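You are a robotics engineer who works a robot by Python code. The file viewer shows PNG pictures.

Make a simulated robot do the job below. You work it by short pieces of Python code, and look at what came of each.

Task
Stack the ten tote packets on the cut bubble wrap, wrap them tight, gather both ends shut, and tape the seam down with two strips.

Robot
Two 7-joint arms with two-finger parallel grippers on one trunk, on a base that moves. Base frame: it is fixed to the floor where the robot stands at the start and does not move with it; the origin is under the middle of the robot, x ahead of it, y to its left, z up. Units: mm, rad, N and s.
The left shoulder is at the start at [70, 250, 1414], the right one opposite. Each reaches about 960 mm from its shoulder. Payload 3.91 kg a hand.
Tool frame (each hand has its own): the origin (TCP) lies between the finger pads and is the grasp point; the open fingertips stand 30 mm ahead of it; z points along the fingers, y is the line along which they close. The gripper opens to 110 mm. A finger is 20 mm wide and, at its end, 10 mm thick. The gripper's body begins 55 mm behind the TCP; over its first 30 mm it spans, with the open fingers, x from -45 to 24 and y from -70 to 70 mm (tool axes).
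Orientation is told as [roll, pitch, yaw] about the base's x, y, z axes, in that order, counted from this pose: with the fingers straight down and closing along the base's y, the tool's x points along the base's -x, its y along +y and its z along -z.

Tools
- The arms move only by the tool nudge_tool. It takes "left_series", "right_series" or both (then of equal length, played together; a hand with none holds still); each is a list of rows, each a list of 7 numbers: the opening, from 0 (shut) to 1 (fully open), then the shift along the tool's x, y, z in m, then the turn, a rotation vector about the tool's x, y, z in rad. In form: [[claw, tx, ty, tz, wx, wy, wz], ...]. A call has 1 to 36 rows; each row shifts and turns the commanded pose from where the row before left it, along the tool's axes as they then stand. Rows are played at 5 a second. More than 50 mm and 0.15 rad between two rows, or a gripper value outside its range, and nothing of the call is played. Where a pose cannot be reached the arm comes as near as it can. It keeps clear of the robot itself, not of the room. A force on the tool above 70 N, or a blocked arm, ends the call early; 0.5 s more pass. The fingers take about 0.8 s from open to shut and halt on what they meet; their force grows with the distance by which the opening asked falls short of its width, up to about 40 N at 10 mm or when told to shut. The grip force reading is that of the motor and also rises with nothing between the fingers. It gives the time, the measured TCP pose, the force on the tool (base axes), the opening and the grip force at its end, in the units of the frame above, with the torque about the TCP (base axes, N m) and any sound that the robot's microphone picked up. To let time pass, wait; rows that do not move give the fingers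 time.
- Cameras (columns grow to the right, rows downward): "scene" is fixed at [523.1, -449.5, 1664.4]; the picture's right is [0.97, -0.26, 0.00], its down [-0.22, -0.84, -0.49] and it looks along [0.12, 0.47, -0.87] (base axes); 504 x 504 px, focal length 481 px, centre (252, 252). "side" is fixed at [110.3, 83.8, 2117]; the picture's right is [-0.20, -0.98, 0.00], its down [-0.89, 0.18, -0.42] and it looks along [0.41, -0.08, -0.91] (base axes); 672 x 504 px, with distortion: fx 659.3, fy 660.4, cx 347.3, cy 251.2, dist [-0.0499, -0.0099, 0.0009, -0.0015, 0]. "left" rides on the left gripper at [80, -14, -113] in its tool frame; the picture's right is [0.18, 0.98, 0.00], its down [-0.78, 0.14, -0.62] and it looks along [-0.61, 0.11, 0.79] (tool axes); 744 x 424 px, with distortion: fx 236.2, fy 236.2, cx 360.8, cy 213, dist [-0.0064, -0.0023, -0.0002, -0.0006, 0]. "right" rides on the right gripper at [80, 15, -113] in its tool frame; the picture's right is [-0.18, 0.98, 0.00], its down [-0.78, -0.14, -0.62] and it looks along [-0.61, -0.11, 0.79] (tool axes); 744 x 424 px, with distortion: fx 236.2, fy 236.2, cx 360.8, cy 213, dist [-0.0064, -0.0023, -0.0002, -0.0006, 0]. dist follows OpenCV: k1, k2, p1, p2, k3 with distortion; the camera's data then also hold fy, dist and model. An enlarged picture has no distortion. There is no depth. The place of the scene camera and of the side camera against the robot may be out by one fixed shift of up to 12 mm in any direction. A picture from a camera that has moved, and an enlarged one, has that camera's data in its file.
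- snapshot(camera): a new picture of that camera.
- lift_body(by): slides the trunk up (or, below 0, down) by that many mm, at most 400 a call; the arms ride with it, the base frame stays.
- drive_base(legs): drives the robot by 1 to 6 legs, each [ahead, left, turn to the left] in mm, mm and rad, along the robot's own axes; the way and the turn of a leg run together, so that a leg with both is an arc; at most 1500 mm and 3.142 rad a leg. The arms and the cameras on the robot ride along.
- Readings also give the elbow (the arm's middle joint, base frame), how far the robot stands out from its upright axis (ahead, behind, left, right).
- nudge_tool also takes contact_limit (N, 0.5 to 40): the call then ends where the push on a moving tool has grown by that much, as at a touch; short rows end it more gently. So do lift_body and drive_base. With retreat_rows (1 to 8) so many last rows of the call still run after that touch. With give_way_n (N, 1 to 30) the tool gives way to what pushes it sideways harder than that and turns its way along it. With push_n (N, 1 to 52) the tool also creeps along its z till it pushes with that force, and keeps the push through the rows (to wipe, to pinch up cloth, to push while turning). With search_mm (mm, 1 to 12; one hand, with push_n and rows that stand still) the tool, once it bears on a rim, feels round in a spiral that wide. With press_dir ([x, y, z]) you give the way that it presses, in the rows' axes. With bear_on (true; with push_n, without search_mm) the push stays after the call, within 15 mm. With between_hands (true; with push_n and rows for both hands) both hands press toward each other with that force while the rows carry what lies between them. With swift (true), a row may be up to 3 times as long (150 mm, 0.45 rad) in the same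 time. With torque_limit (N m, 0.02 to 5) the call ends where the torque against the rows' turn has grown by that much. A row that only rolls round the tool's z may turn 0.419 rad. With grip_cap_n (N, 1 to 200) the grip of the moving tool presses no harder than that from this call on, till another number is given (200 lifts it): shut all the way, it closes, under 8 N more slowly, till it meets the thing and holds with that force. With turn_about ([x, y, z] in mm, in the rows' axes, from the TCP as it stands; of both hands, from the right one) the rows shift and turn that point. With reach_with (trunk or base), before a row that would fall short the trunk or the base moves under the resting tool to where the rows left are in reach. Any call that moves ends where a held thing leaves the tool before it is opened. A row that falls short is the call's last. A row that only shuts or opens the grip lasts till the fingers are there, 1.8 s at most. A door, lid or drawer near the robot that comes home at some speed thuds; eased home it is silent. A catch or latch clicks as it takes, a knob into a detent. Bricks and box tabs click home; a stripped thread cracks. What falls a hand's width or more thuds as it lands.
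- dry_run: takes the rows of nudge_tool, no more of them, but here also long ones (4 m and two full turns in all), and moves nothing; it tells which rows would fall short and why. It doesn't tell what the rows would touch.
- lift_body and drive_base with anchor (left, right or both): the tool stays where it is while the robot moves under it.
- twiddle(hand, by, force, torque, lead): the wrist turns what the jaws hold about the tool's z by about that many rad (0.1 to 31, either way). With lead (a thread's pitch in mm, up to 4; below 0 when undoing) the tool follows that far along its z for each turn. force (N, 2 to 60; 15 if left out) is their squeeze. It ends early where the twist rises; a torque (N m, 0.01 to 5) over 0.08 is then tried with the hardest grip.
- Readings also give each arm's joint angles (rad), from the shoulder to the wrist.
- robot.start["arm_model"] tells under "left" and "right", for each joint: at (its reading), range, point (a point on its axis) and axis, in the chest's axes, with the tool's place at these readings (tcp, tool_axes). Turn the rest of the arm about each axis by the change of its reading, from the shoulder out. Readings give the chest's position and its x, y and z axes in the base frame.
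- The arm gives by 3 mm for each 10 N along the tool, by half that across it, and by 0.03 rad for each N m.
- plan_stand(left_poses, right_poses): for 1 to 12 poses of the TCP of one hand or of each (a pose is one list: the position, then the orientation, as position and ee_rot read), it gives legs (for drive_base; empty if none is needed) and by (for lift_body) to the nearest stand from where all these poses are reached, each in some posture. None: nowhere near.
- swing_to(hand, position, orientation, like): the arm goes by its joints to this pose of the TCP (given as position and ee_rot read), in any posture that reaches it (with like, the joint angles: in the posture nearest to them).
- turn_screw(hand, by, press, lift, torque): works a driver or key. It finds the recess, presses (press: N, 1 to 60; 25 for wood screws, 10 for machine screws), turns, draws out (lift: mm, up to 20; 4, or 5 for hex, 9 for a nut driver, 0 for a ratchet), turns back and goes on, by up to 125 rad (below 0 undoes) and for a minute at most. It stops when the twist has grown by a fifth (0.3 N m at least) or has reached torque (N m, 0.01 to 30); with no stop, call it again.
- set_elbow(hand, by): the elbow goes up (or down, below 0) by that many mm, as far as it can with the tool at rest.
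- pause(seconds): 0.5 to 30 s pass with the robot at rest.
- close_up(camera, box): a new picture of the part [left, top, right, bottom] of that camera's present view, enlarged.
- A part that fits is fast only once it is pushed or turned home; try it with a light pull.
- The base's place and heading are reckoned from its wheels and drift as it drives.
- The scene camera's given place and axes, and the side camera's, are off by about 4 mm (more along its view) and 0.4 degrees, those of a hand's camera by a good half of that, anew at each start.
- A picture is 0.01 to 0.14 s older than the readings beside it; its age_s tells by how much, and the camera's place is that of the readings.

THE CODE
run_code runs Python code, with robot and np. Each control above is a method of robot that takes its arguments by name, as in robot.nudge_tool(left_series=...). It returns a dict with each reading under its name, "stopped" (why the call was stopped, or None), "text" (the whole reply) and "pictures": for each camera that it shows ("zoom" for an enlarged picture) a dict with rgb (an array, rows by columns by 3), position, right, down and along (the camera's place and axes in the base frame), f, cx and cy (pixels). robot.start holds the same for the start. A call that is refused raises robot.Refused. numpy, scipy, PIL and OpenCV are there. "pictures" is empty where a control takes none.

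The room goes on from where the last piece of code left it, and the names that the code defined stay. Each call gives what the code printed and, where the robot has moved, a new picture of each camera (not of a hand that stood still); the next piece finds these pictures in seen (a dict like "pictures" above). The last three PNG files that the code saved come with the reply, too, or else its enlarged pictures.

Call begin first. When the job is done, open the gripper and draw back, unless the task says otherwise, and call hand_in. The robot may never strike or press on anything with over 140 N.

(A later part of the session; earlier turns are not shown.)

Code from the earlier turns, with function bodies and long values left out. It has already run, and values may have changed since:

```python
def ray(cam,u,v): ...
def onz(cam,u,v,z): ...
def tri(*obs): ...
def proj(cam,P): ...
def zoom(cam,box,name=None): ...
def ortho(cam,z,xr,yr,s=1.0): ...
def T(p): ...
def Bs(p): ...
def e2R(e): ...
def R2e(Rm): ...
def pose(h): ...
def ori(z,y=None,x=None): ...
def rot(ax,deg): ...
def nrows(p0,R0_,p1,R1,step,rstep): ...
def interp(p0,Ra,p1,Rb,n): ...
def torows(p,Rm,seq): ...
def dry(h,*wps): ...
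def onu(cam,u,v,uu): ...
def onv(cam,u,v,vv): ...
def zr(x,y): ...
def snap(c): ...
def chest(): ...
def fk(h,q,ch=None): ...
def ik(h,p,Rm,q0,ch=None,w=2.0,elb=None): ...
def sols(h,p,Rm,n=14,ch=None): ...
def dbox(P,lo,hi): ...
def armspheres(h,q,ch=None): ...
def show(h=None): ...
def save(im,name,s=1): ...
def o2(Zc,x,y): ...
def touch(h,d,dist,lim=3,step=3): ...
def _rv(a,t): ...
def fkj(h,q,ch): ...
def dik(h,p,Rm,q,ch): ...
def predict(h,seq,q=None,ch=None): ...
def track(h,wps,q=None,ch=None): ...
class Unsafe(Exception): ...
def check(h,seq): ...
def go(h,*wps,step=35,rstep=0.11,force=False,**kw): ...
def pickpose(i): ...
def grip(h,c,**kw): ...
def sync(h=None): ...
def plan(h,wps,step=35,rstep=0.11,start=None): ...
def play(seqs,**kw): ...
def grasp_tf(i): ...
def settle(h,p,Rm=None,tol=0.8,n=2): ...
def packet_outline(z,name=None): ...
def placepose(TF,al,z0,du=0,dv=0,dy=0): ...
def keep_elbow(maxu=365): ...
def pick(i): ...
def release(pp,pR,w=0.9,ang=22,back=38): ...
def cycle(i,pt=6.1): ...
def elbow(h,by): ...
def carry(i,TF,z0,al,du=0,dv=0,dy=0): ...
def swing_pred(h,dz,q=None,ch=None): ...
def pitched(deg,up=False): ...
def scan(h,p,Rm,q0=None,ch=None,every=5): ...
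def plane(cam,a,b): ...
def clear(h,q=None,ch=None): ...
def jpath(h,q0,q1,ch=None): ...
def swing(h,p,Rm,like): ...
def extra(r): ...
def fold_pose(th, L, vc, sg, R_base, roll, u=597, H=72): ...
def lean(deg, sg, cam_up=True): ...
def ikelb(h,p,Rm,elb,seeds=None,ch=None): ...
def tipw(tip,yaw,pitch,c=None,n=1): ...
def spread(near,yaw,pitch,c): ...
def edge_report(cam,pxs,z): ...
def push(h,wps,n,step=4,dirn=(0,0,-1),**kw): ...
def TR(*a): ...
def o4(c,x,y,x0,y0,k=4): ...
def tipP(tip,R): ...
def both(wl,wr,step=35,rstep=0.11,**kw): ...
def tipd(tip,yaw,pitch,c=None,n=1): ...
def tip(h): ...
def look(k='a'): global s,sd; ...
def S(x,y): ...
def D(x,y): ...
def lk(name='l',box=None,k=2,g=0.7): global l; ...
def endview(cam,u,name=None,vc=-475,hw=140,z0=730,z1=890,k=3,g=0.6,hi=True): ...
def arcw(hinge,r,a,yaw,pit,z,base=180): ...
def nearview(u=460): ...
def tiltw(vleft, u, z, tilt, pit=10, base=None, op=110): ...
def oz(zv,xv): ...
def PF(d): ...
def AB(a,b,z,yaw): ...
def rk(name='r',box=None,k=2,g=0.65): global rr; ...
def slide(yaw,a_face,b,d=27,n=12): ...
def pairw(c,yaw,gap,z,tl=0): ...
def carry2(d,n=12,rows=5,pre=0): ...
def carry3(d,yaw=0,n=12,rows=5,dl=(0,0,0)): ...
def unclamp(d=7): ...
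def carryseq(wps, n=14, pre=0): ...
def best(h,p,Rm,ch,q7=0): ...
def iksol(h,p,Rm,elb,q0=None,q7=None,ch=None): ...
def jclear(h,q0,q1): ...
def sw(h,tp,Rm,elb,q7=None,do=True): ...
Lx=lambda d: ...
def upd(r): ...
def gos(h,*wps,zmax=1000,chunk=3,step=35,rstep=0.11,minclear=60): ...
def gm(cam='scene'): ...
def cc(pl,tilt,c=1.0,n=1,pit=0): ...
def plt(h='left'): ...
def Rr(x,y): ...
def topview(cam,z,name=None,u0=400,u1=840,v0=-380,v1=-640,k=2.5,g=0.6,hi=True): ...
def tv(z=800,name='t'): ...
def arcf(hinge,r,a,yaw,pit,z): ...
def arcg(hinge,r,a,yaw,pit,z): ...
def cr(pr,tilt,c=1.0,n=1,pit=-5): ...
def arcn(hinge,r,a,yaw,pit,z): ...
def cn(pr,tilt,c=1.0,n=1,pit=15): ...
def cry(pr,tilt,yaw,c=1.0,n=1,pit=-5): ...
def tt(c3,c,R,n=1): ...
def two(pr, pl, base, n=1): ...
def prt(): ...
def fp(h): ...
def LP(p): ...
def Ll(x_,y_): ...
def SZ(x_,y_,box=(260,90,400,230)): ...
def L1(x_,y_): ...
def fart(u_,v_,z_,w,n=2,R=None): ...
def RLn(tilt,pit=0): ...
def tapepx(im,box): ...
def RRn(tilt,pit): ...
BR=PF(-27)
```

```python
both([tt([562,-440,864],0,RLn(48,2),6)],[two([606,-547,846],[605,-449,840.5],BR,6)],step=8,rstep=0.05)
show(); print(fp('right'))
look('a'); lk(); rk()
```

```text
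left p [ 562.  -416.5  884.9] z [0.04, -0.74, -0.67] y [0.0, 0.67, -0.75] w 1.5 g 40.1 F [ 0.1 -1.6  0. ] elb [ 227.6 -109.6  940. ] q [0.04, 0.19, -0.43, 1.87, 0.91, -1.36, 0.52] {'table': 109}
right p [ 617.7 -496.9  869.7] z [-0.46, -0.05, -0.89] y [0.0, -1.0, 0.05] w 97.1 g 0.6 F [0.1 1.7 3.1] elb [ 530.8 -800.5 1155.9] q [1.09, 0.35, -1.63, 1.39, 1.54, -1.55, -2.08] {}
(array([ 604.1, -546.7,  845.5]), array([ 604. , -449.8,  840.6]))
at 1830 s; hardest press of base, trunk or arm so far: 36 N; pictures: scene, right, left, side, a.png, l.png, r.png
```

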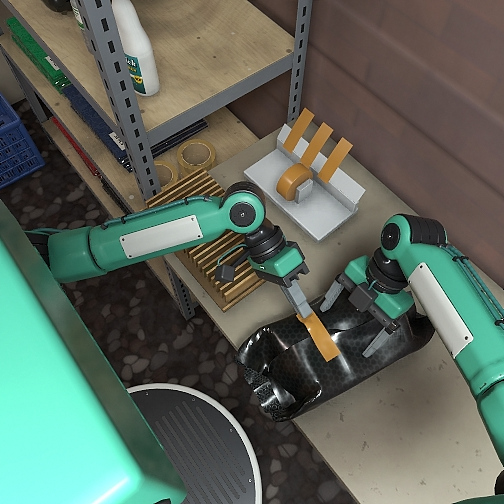

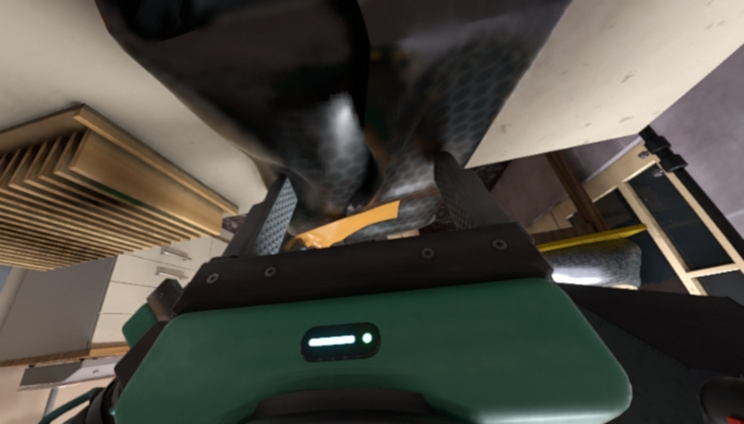

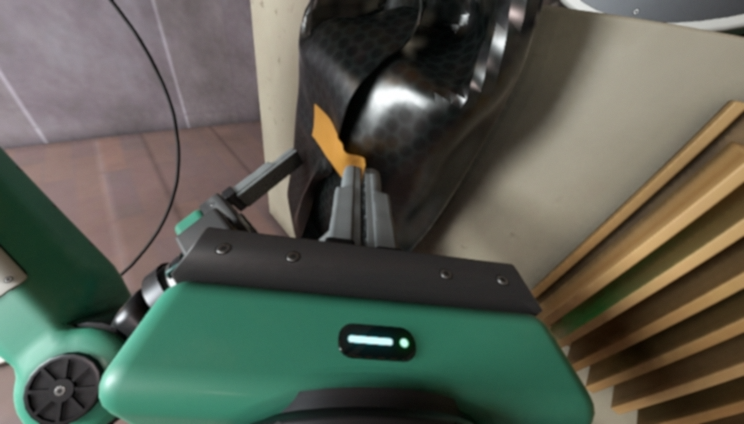

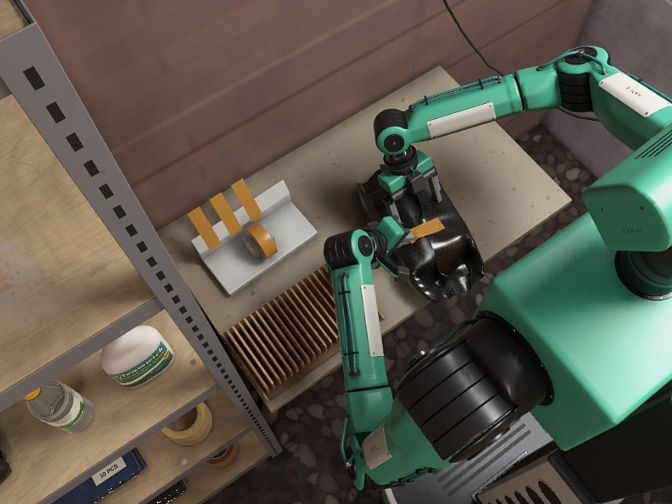

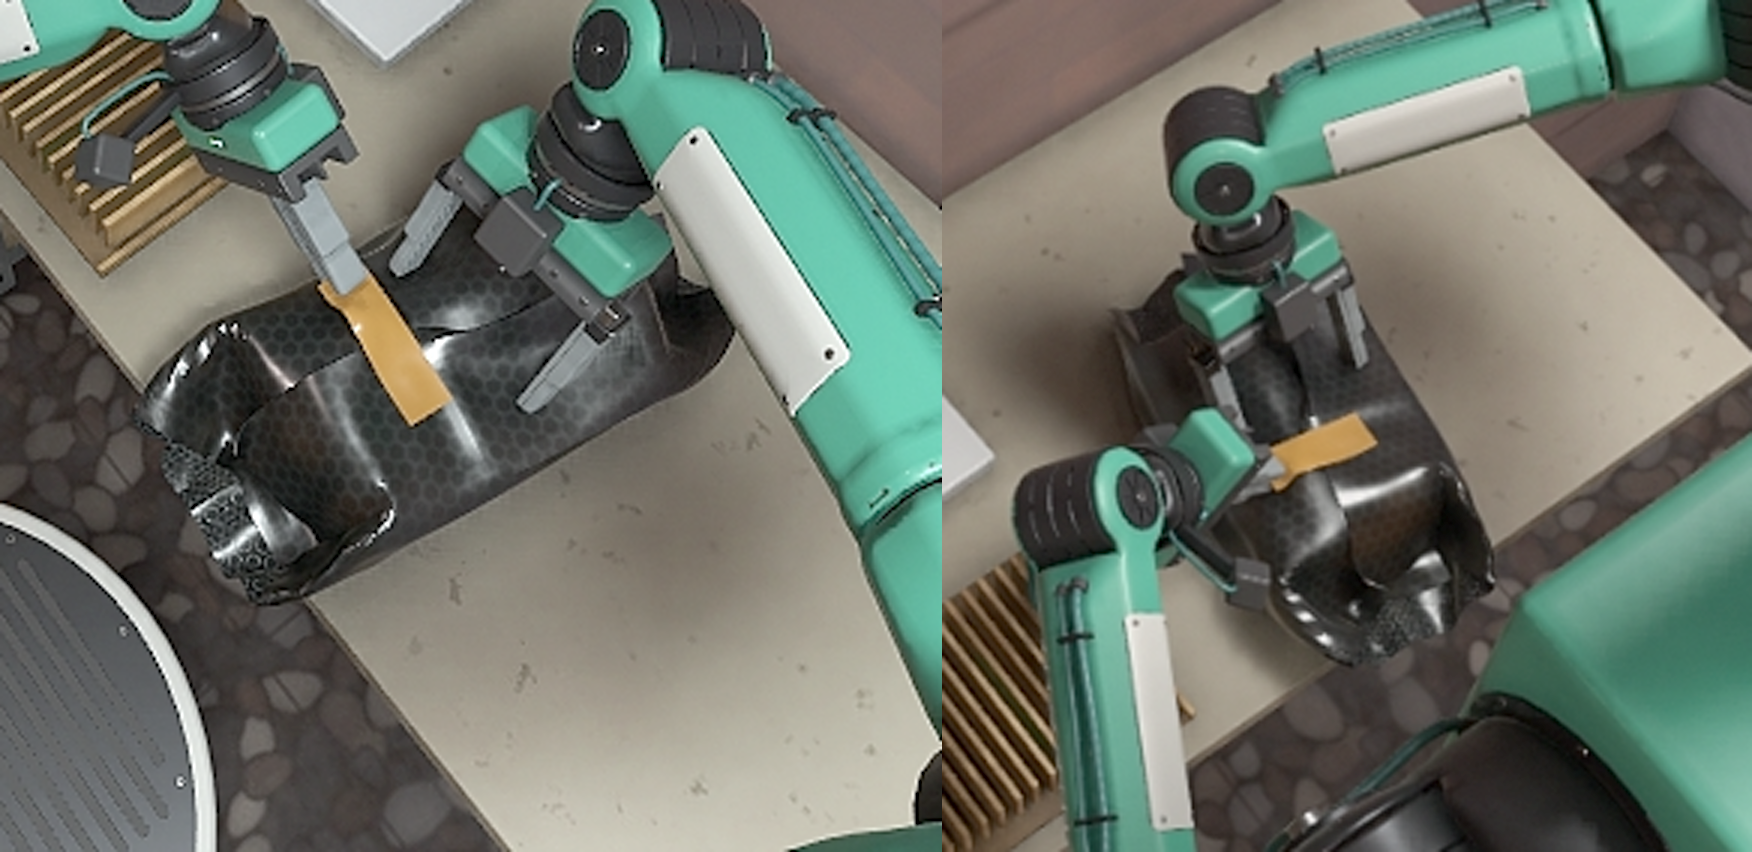

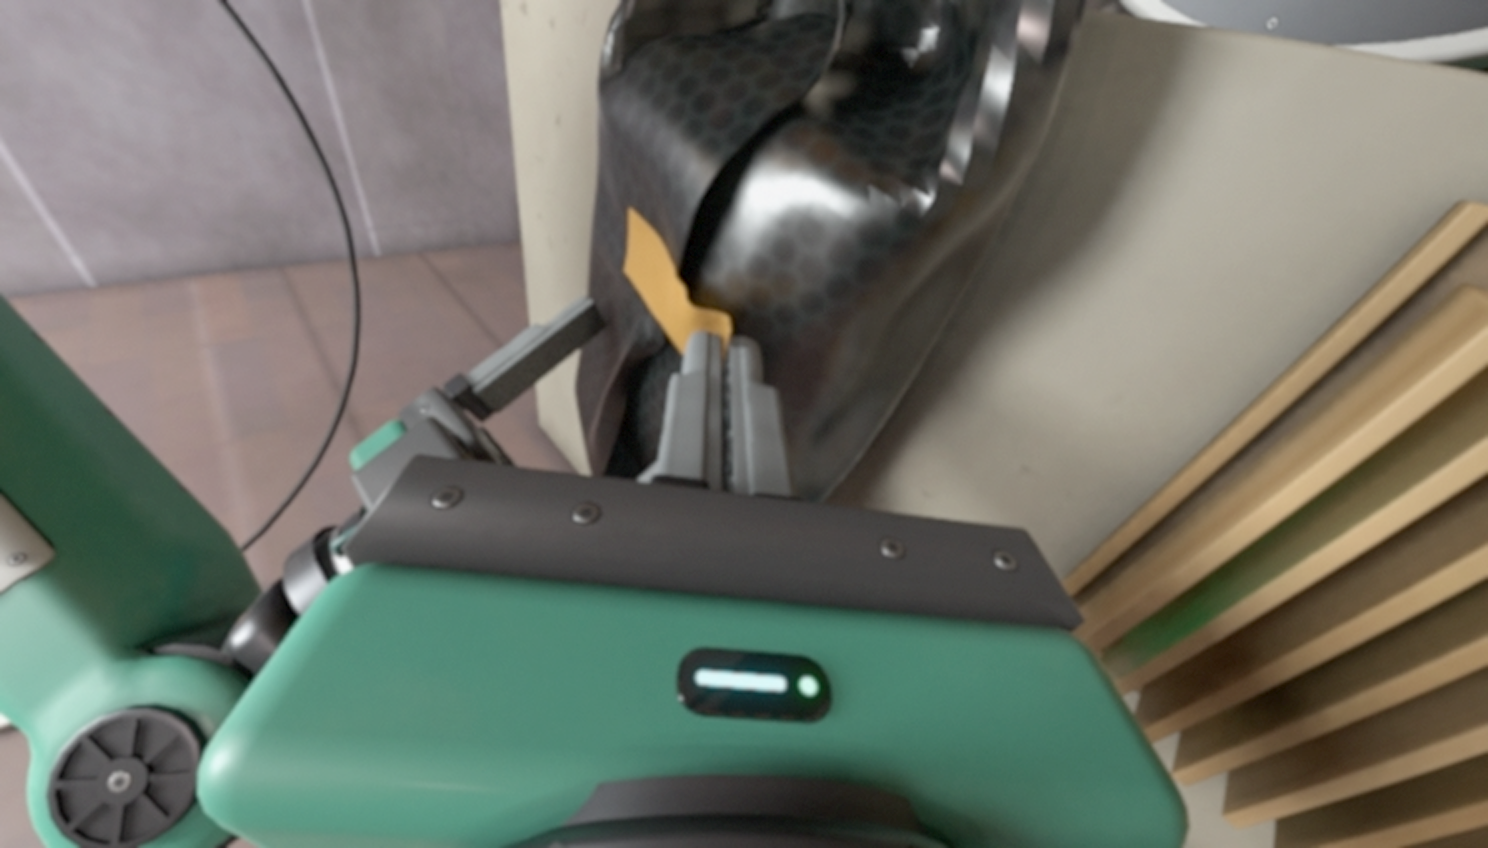

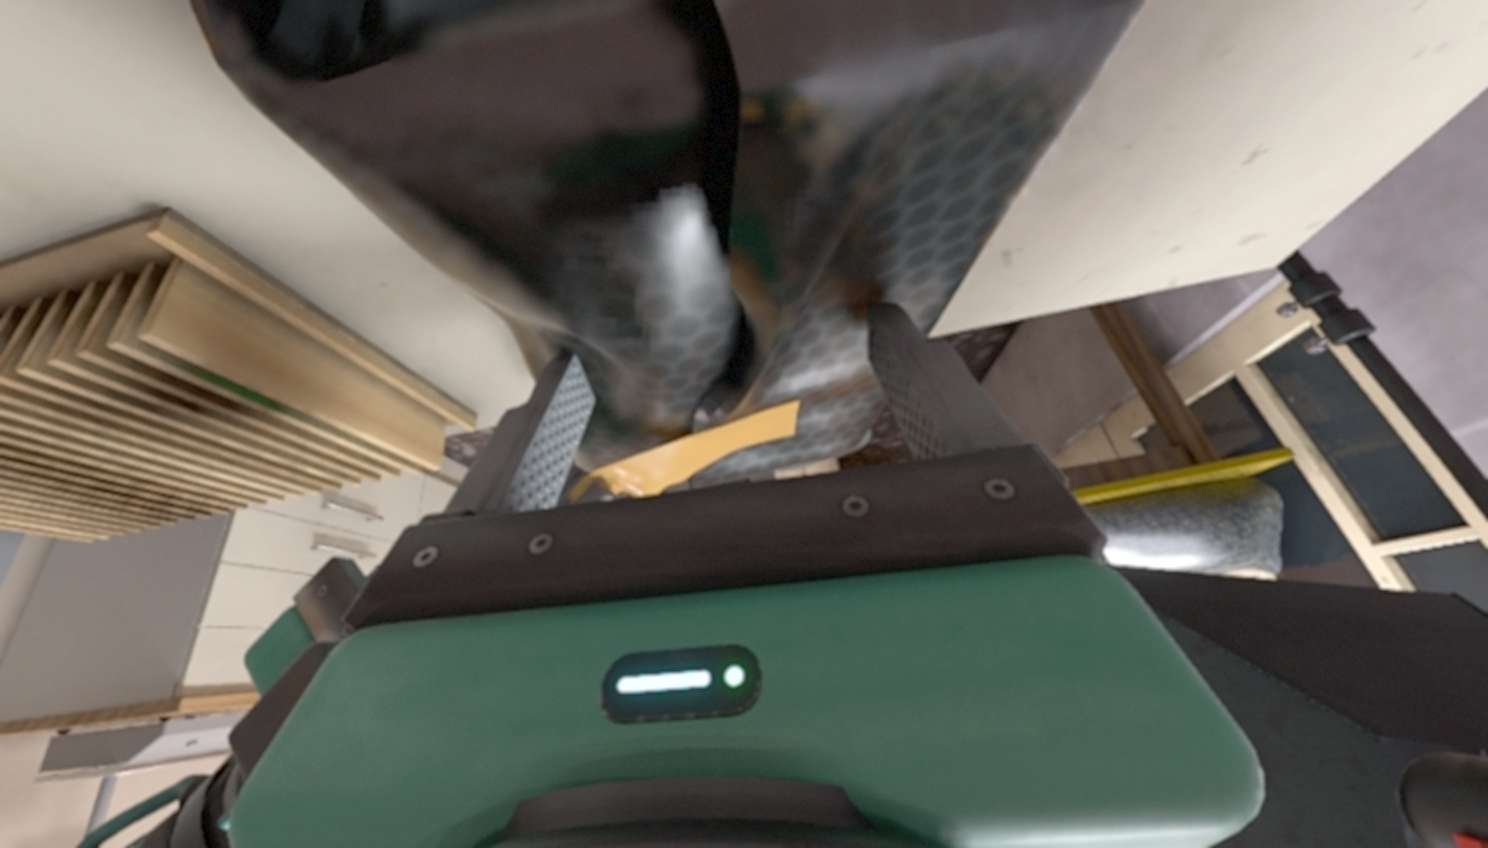

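```python
both([tt([562,-437,858],0,RLn(42,4),4)],[two([606,-537,841.5],[605,-450,840.5],BR,3)],step=8,rstep=0.05)
show(); print(fp('right'))
look('a'); lk(); tv(845)
```

```text
left p [ 561.7 -415.7  880.3] z [0.07, -0.67, -0.74] y [-0.0, 0.74, -0.67] w 1.5 g 40.0 F [ 0.3 -0.6 -0.3] elb [ 228.1 -109.5  943.7] q [0.04, 0.19, -0.47, 1.9, 0.78, -1.38, 0.58] {'table': 114}
right p [ 618.7 -493.9  869.5] z [-0.45, -0.01, -0.89] y [-0.0, -1.0, 0.01] w 87.2 g 0.0 F [-0.4  1.3  3.7] elb [ 526.9 -797.6 1152.7] q [1.08, 0.36, -1.62, 1.4, 1.55, -1.52, -2.1] {}
(array([ 605.1, -537.9,  843.4]), array([ 605.1, -450.7,  842.1]))
at 1831 s; hardest press of base, trunk or arm so far: 36 N; pictures: scene, right, left, side, a.png, l.png, t.png
```

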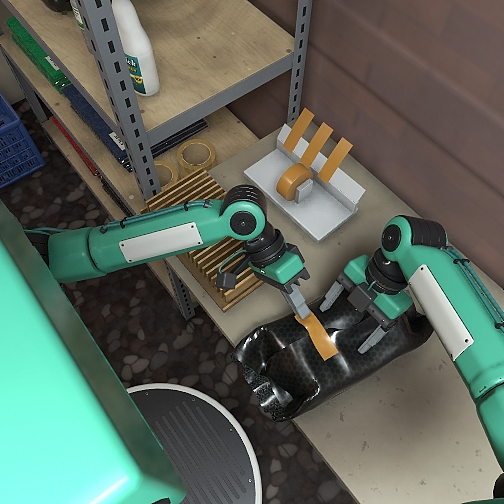

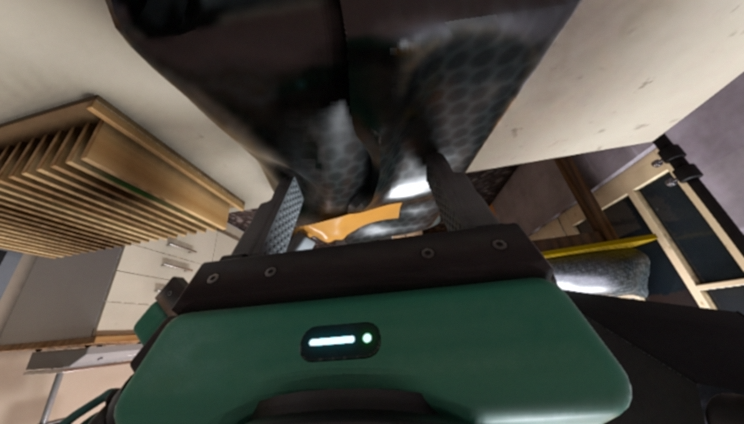

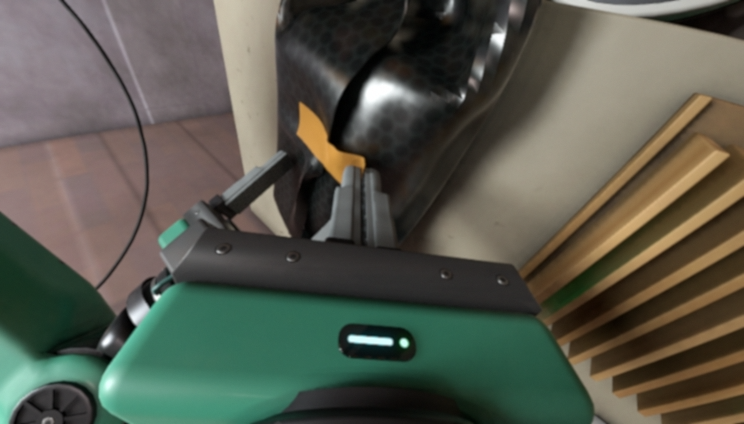

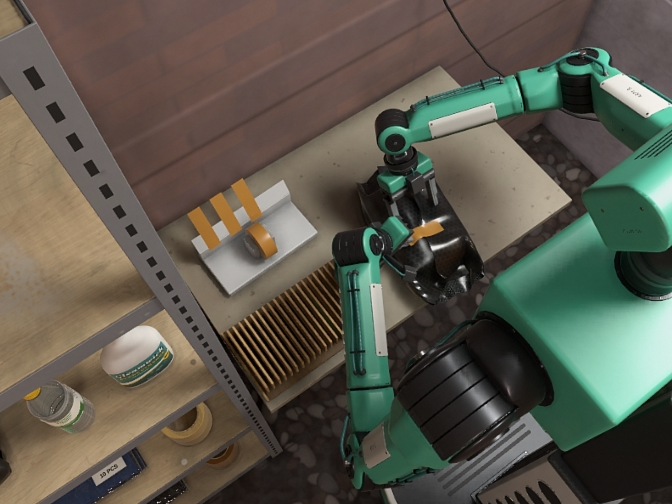

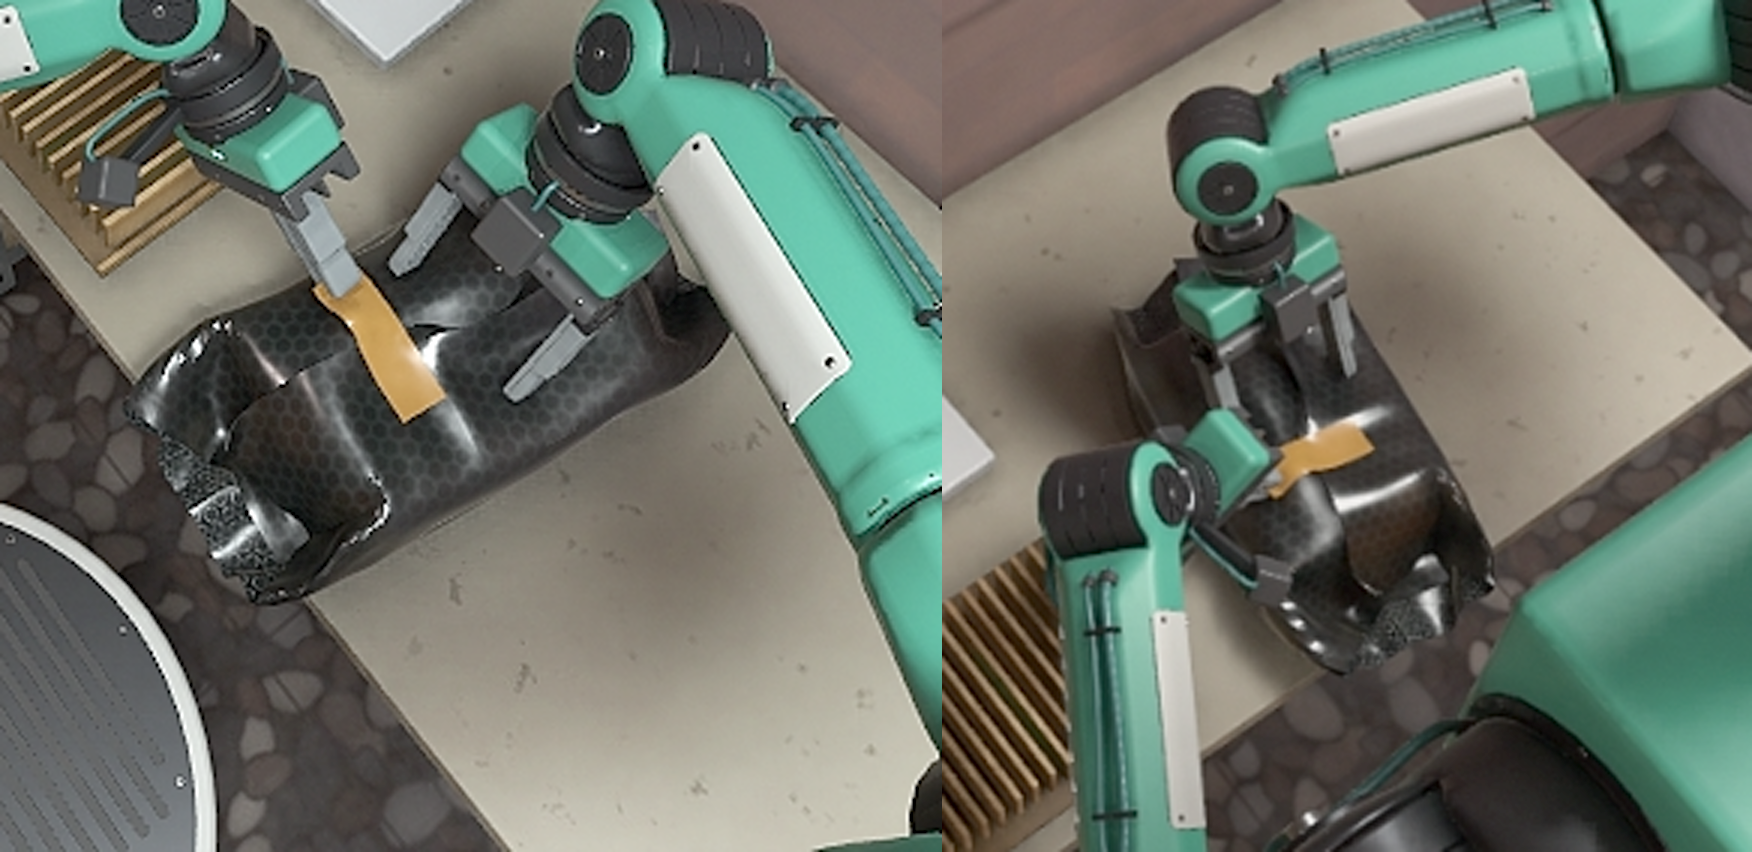

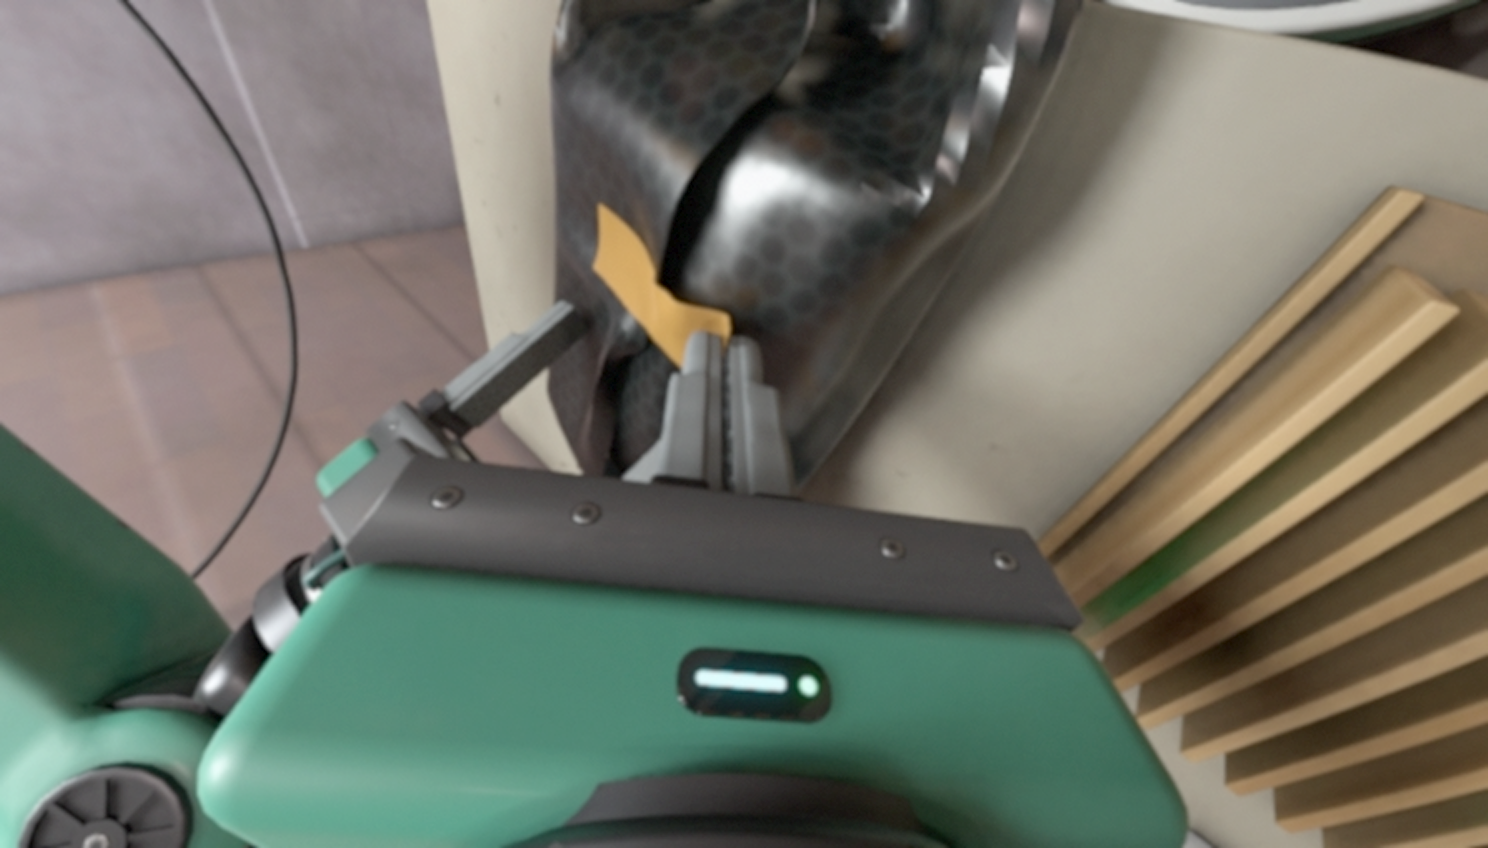

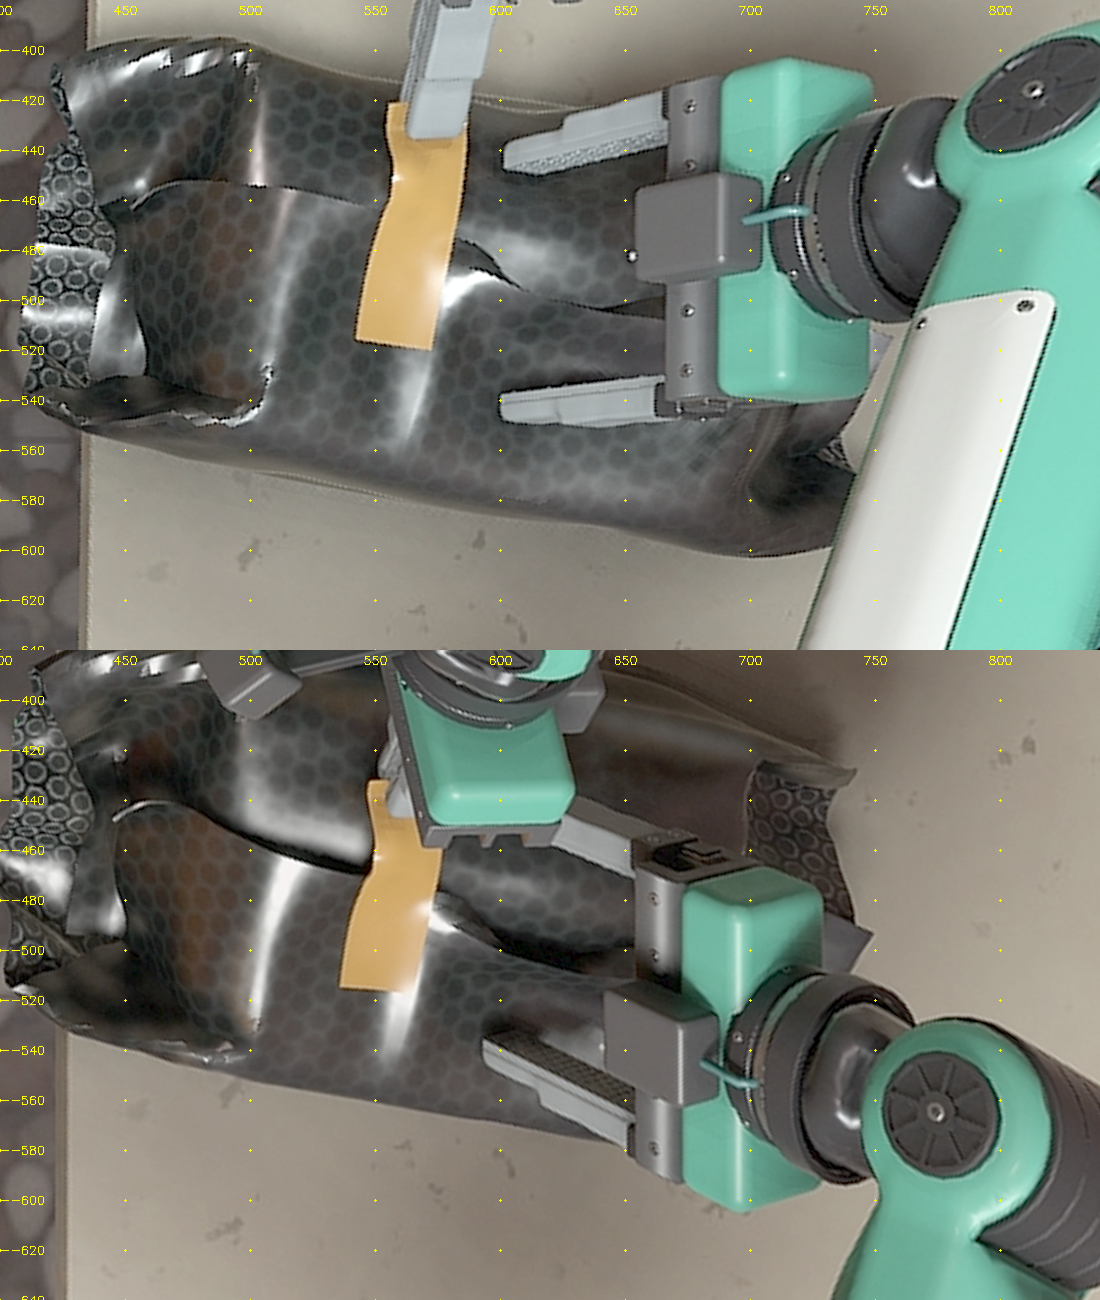

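```python
go('left',tt([561,-434,851],0,RLn(28,12),3),tt([560,-432,846],0,RLn(16,16),3),step=8,rstep=0.08)
show('left')
go('left',tt([560,-432,832],0,RLn(16,16)),step=3,contact_limit=3)
show(); print(fp('left'),fp('right'))
look('a'); lk(); rk()
```

```text
left p [ 552.8 -422.7  874.9] z [0.28, -0.26, -0.92] y [0.0, 0.96, -0.28] w 1.5 g 39.7 F [ 0.7 -0.8  0. ] elb [ 240.9 -131.6  937.6] q [0.08, 0.15, -0.7, 1.98, 0.17, -1.54, 0.81] {}
MSG ["stopped in row 4 (left hand): the force on the tool changed by as much as was asked; the commanded pose now lies on the row's line, as far along as the tool got"]
left p [ 552.6 -424.1  869.6] z [0.28, -0.27, -0.92] y [-0.0, 0.96, -0.28] w 1.5 g 40.1 F [ 0.9 -0.5  2.5] elb [ 236.9 -129.6  936.9] q [0.07, 0.15, -0.7, 1.97, 0.17, -1.52, 0.8] {}
right p [ 618.1 -494.   868.7] z [-0.45, -0.01, -0.89] y [0.0, -1.0, 0.02] w 86.9 g 0.2 F [ 0.5 -0.3  2.4] elb [ 526.9 -797.6 1152.7] q [1.08, 0.36, -1.62, 1.4, 1.55, -1.53, -2.1] {}
(array([ 560.9, -432.8,  842.1]), array([ 560.9, -431.3,  841.7])) (array([ 604.5, -537.9,  842.7]), array([ 604.5, -451. ,  841.3]))
at 1835 s; hardest press of base, trunk or arm so far: 36 N; pictures: scene, left, side, a.png, l.png, r.png
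```

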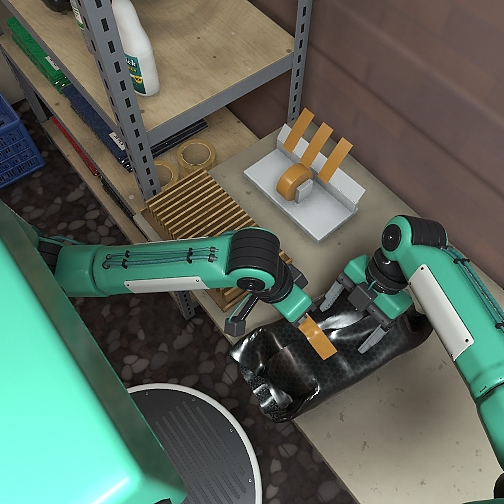

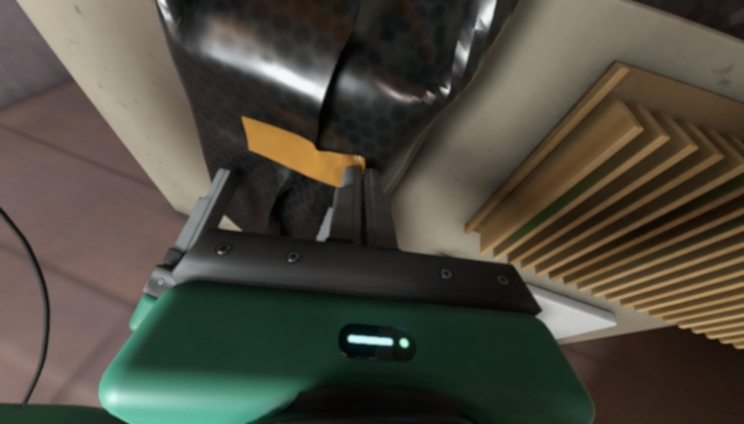

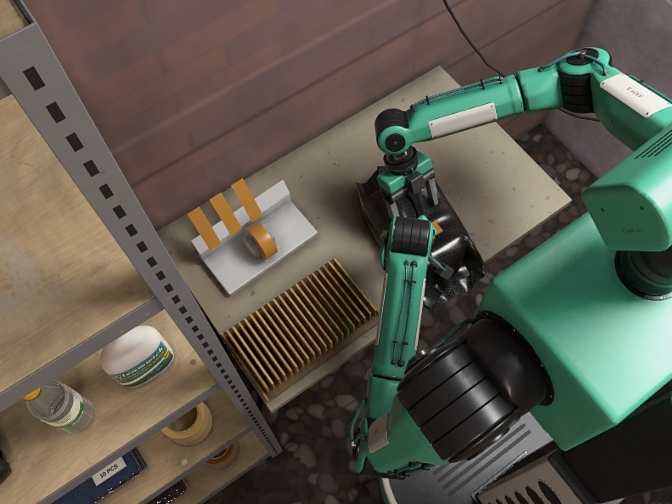

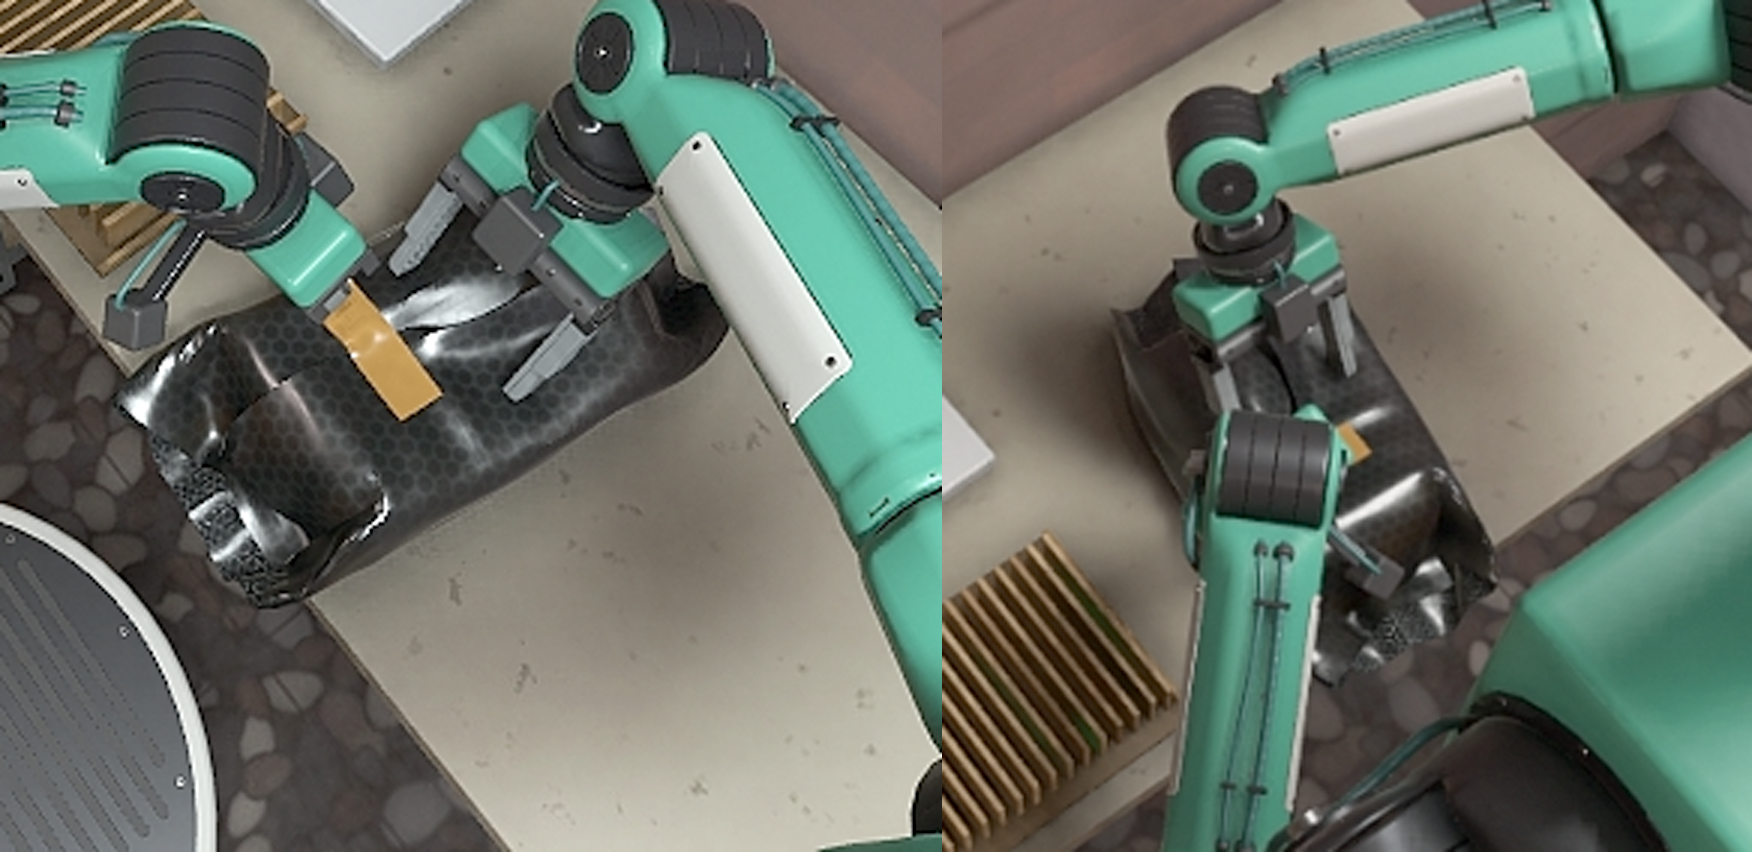

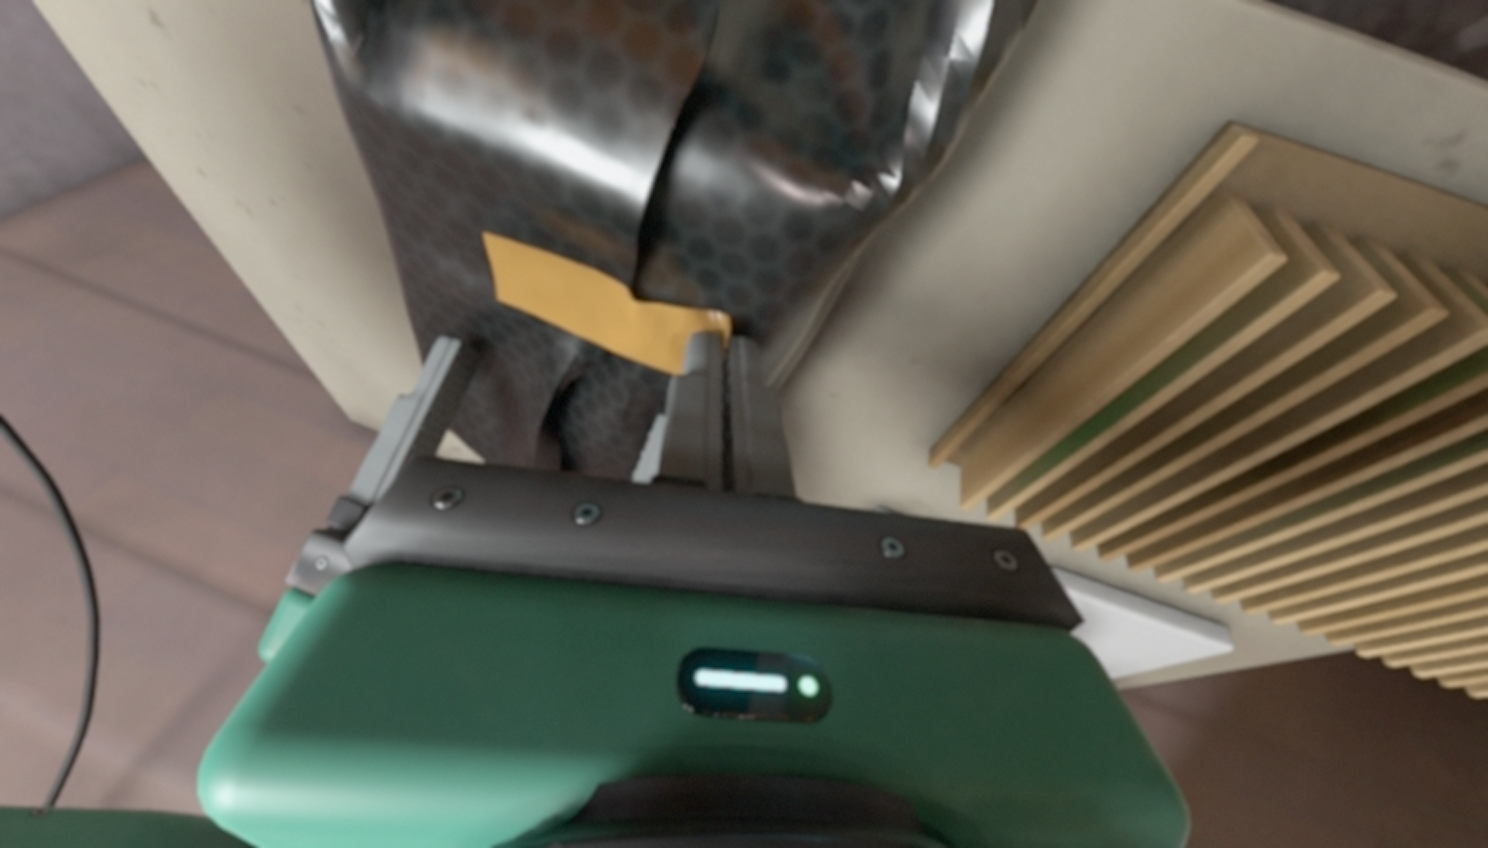

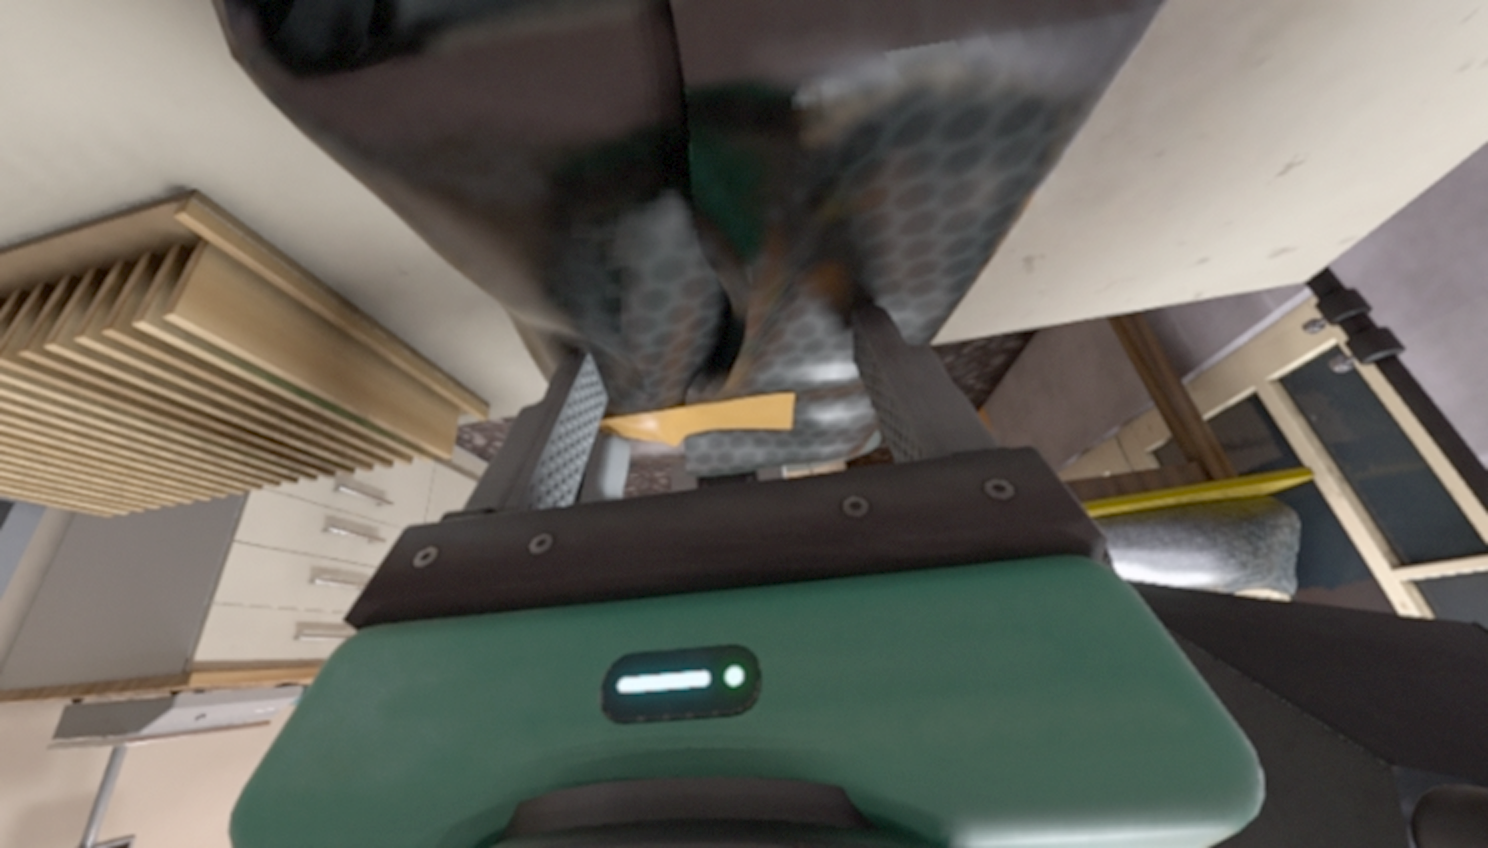

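```python
go('left',tt([560,-432,839.5],0,RLn(0,12),3),step=8,rstep=0.1)
show('left')
B12=pitched(12)
go('left',two([560,-433,839],[560,-413,841.5],B12,3),step=8,rstep=0.1)
show(); print(fp('left'),fp('right'))
look('a'); lk(box=(220,60,480,260),k=5); rk()
```

```text
left p [ 552.6 -432.4  870.1] z [0.21, 0.0, -0.98] y [0.0, 1.0, 0.0] w 1.5 g 40.1 F [ 0.5 -2.1  2.4] elb [ 277.9 -161.2  944.4] q [0.18, 0.07, -0.81, 1.87, 0.03, -1.8, 0.82] {}
left p [ 552.5 -427.1  870.5] z [0.2, 0.13, -0.97] y [-0.0, 0.99, 0.13] w 20.2 g 0.6 F [ 0.3 -0.9  3.3] elb [ 294.2 -172.   944. ] q [0.22, 0.06, -0.86, 1.83, -0.04, -1.89, 0.83] {}
right p [ 618.  -494.   868.7] z [-0.45, -0.02, -0.89] y [0.0, -1.0, 0.02] w 86.9 g 0.0 F [-0.1  1.3  2.1] elb [ 526.9 -797.6 1152.7] q [1.08, 0.36, -1.62, 1.4, 1.55, -1.52, -2.1] {}
(array([ 558.6, -433.3,  840.1]), array([ 558.5, -413.2,  842.7])) (array([ 604.6, -537.9,  842.7]), array([ 604.3, -451. ,  841.2]))
at 1837 s; hardest press of base, trunk or arm so far: 36 N; pictures: scene, left, side, a.png, l.png, r.png
```

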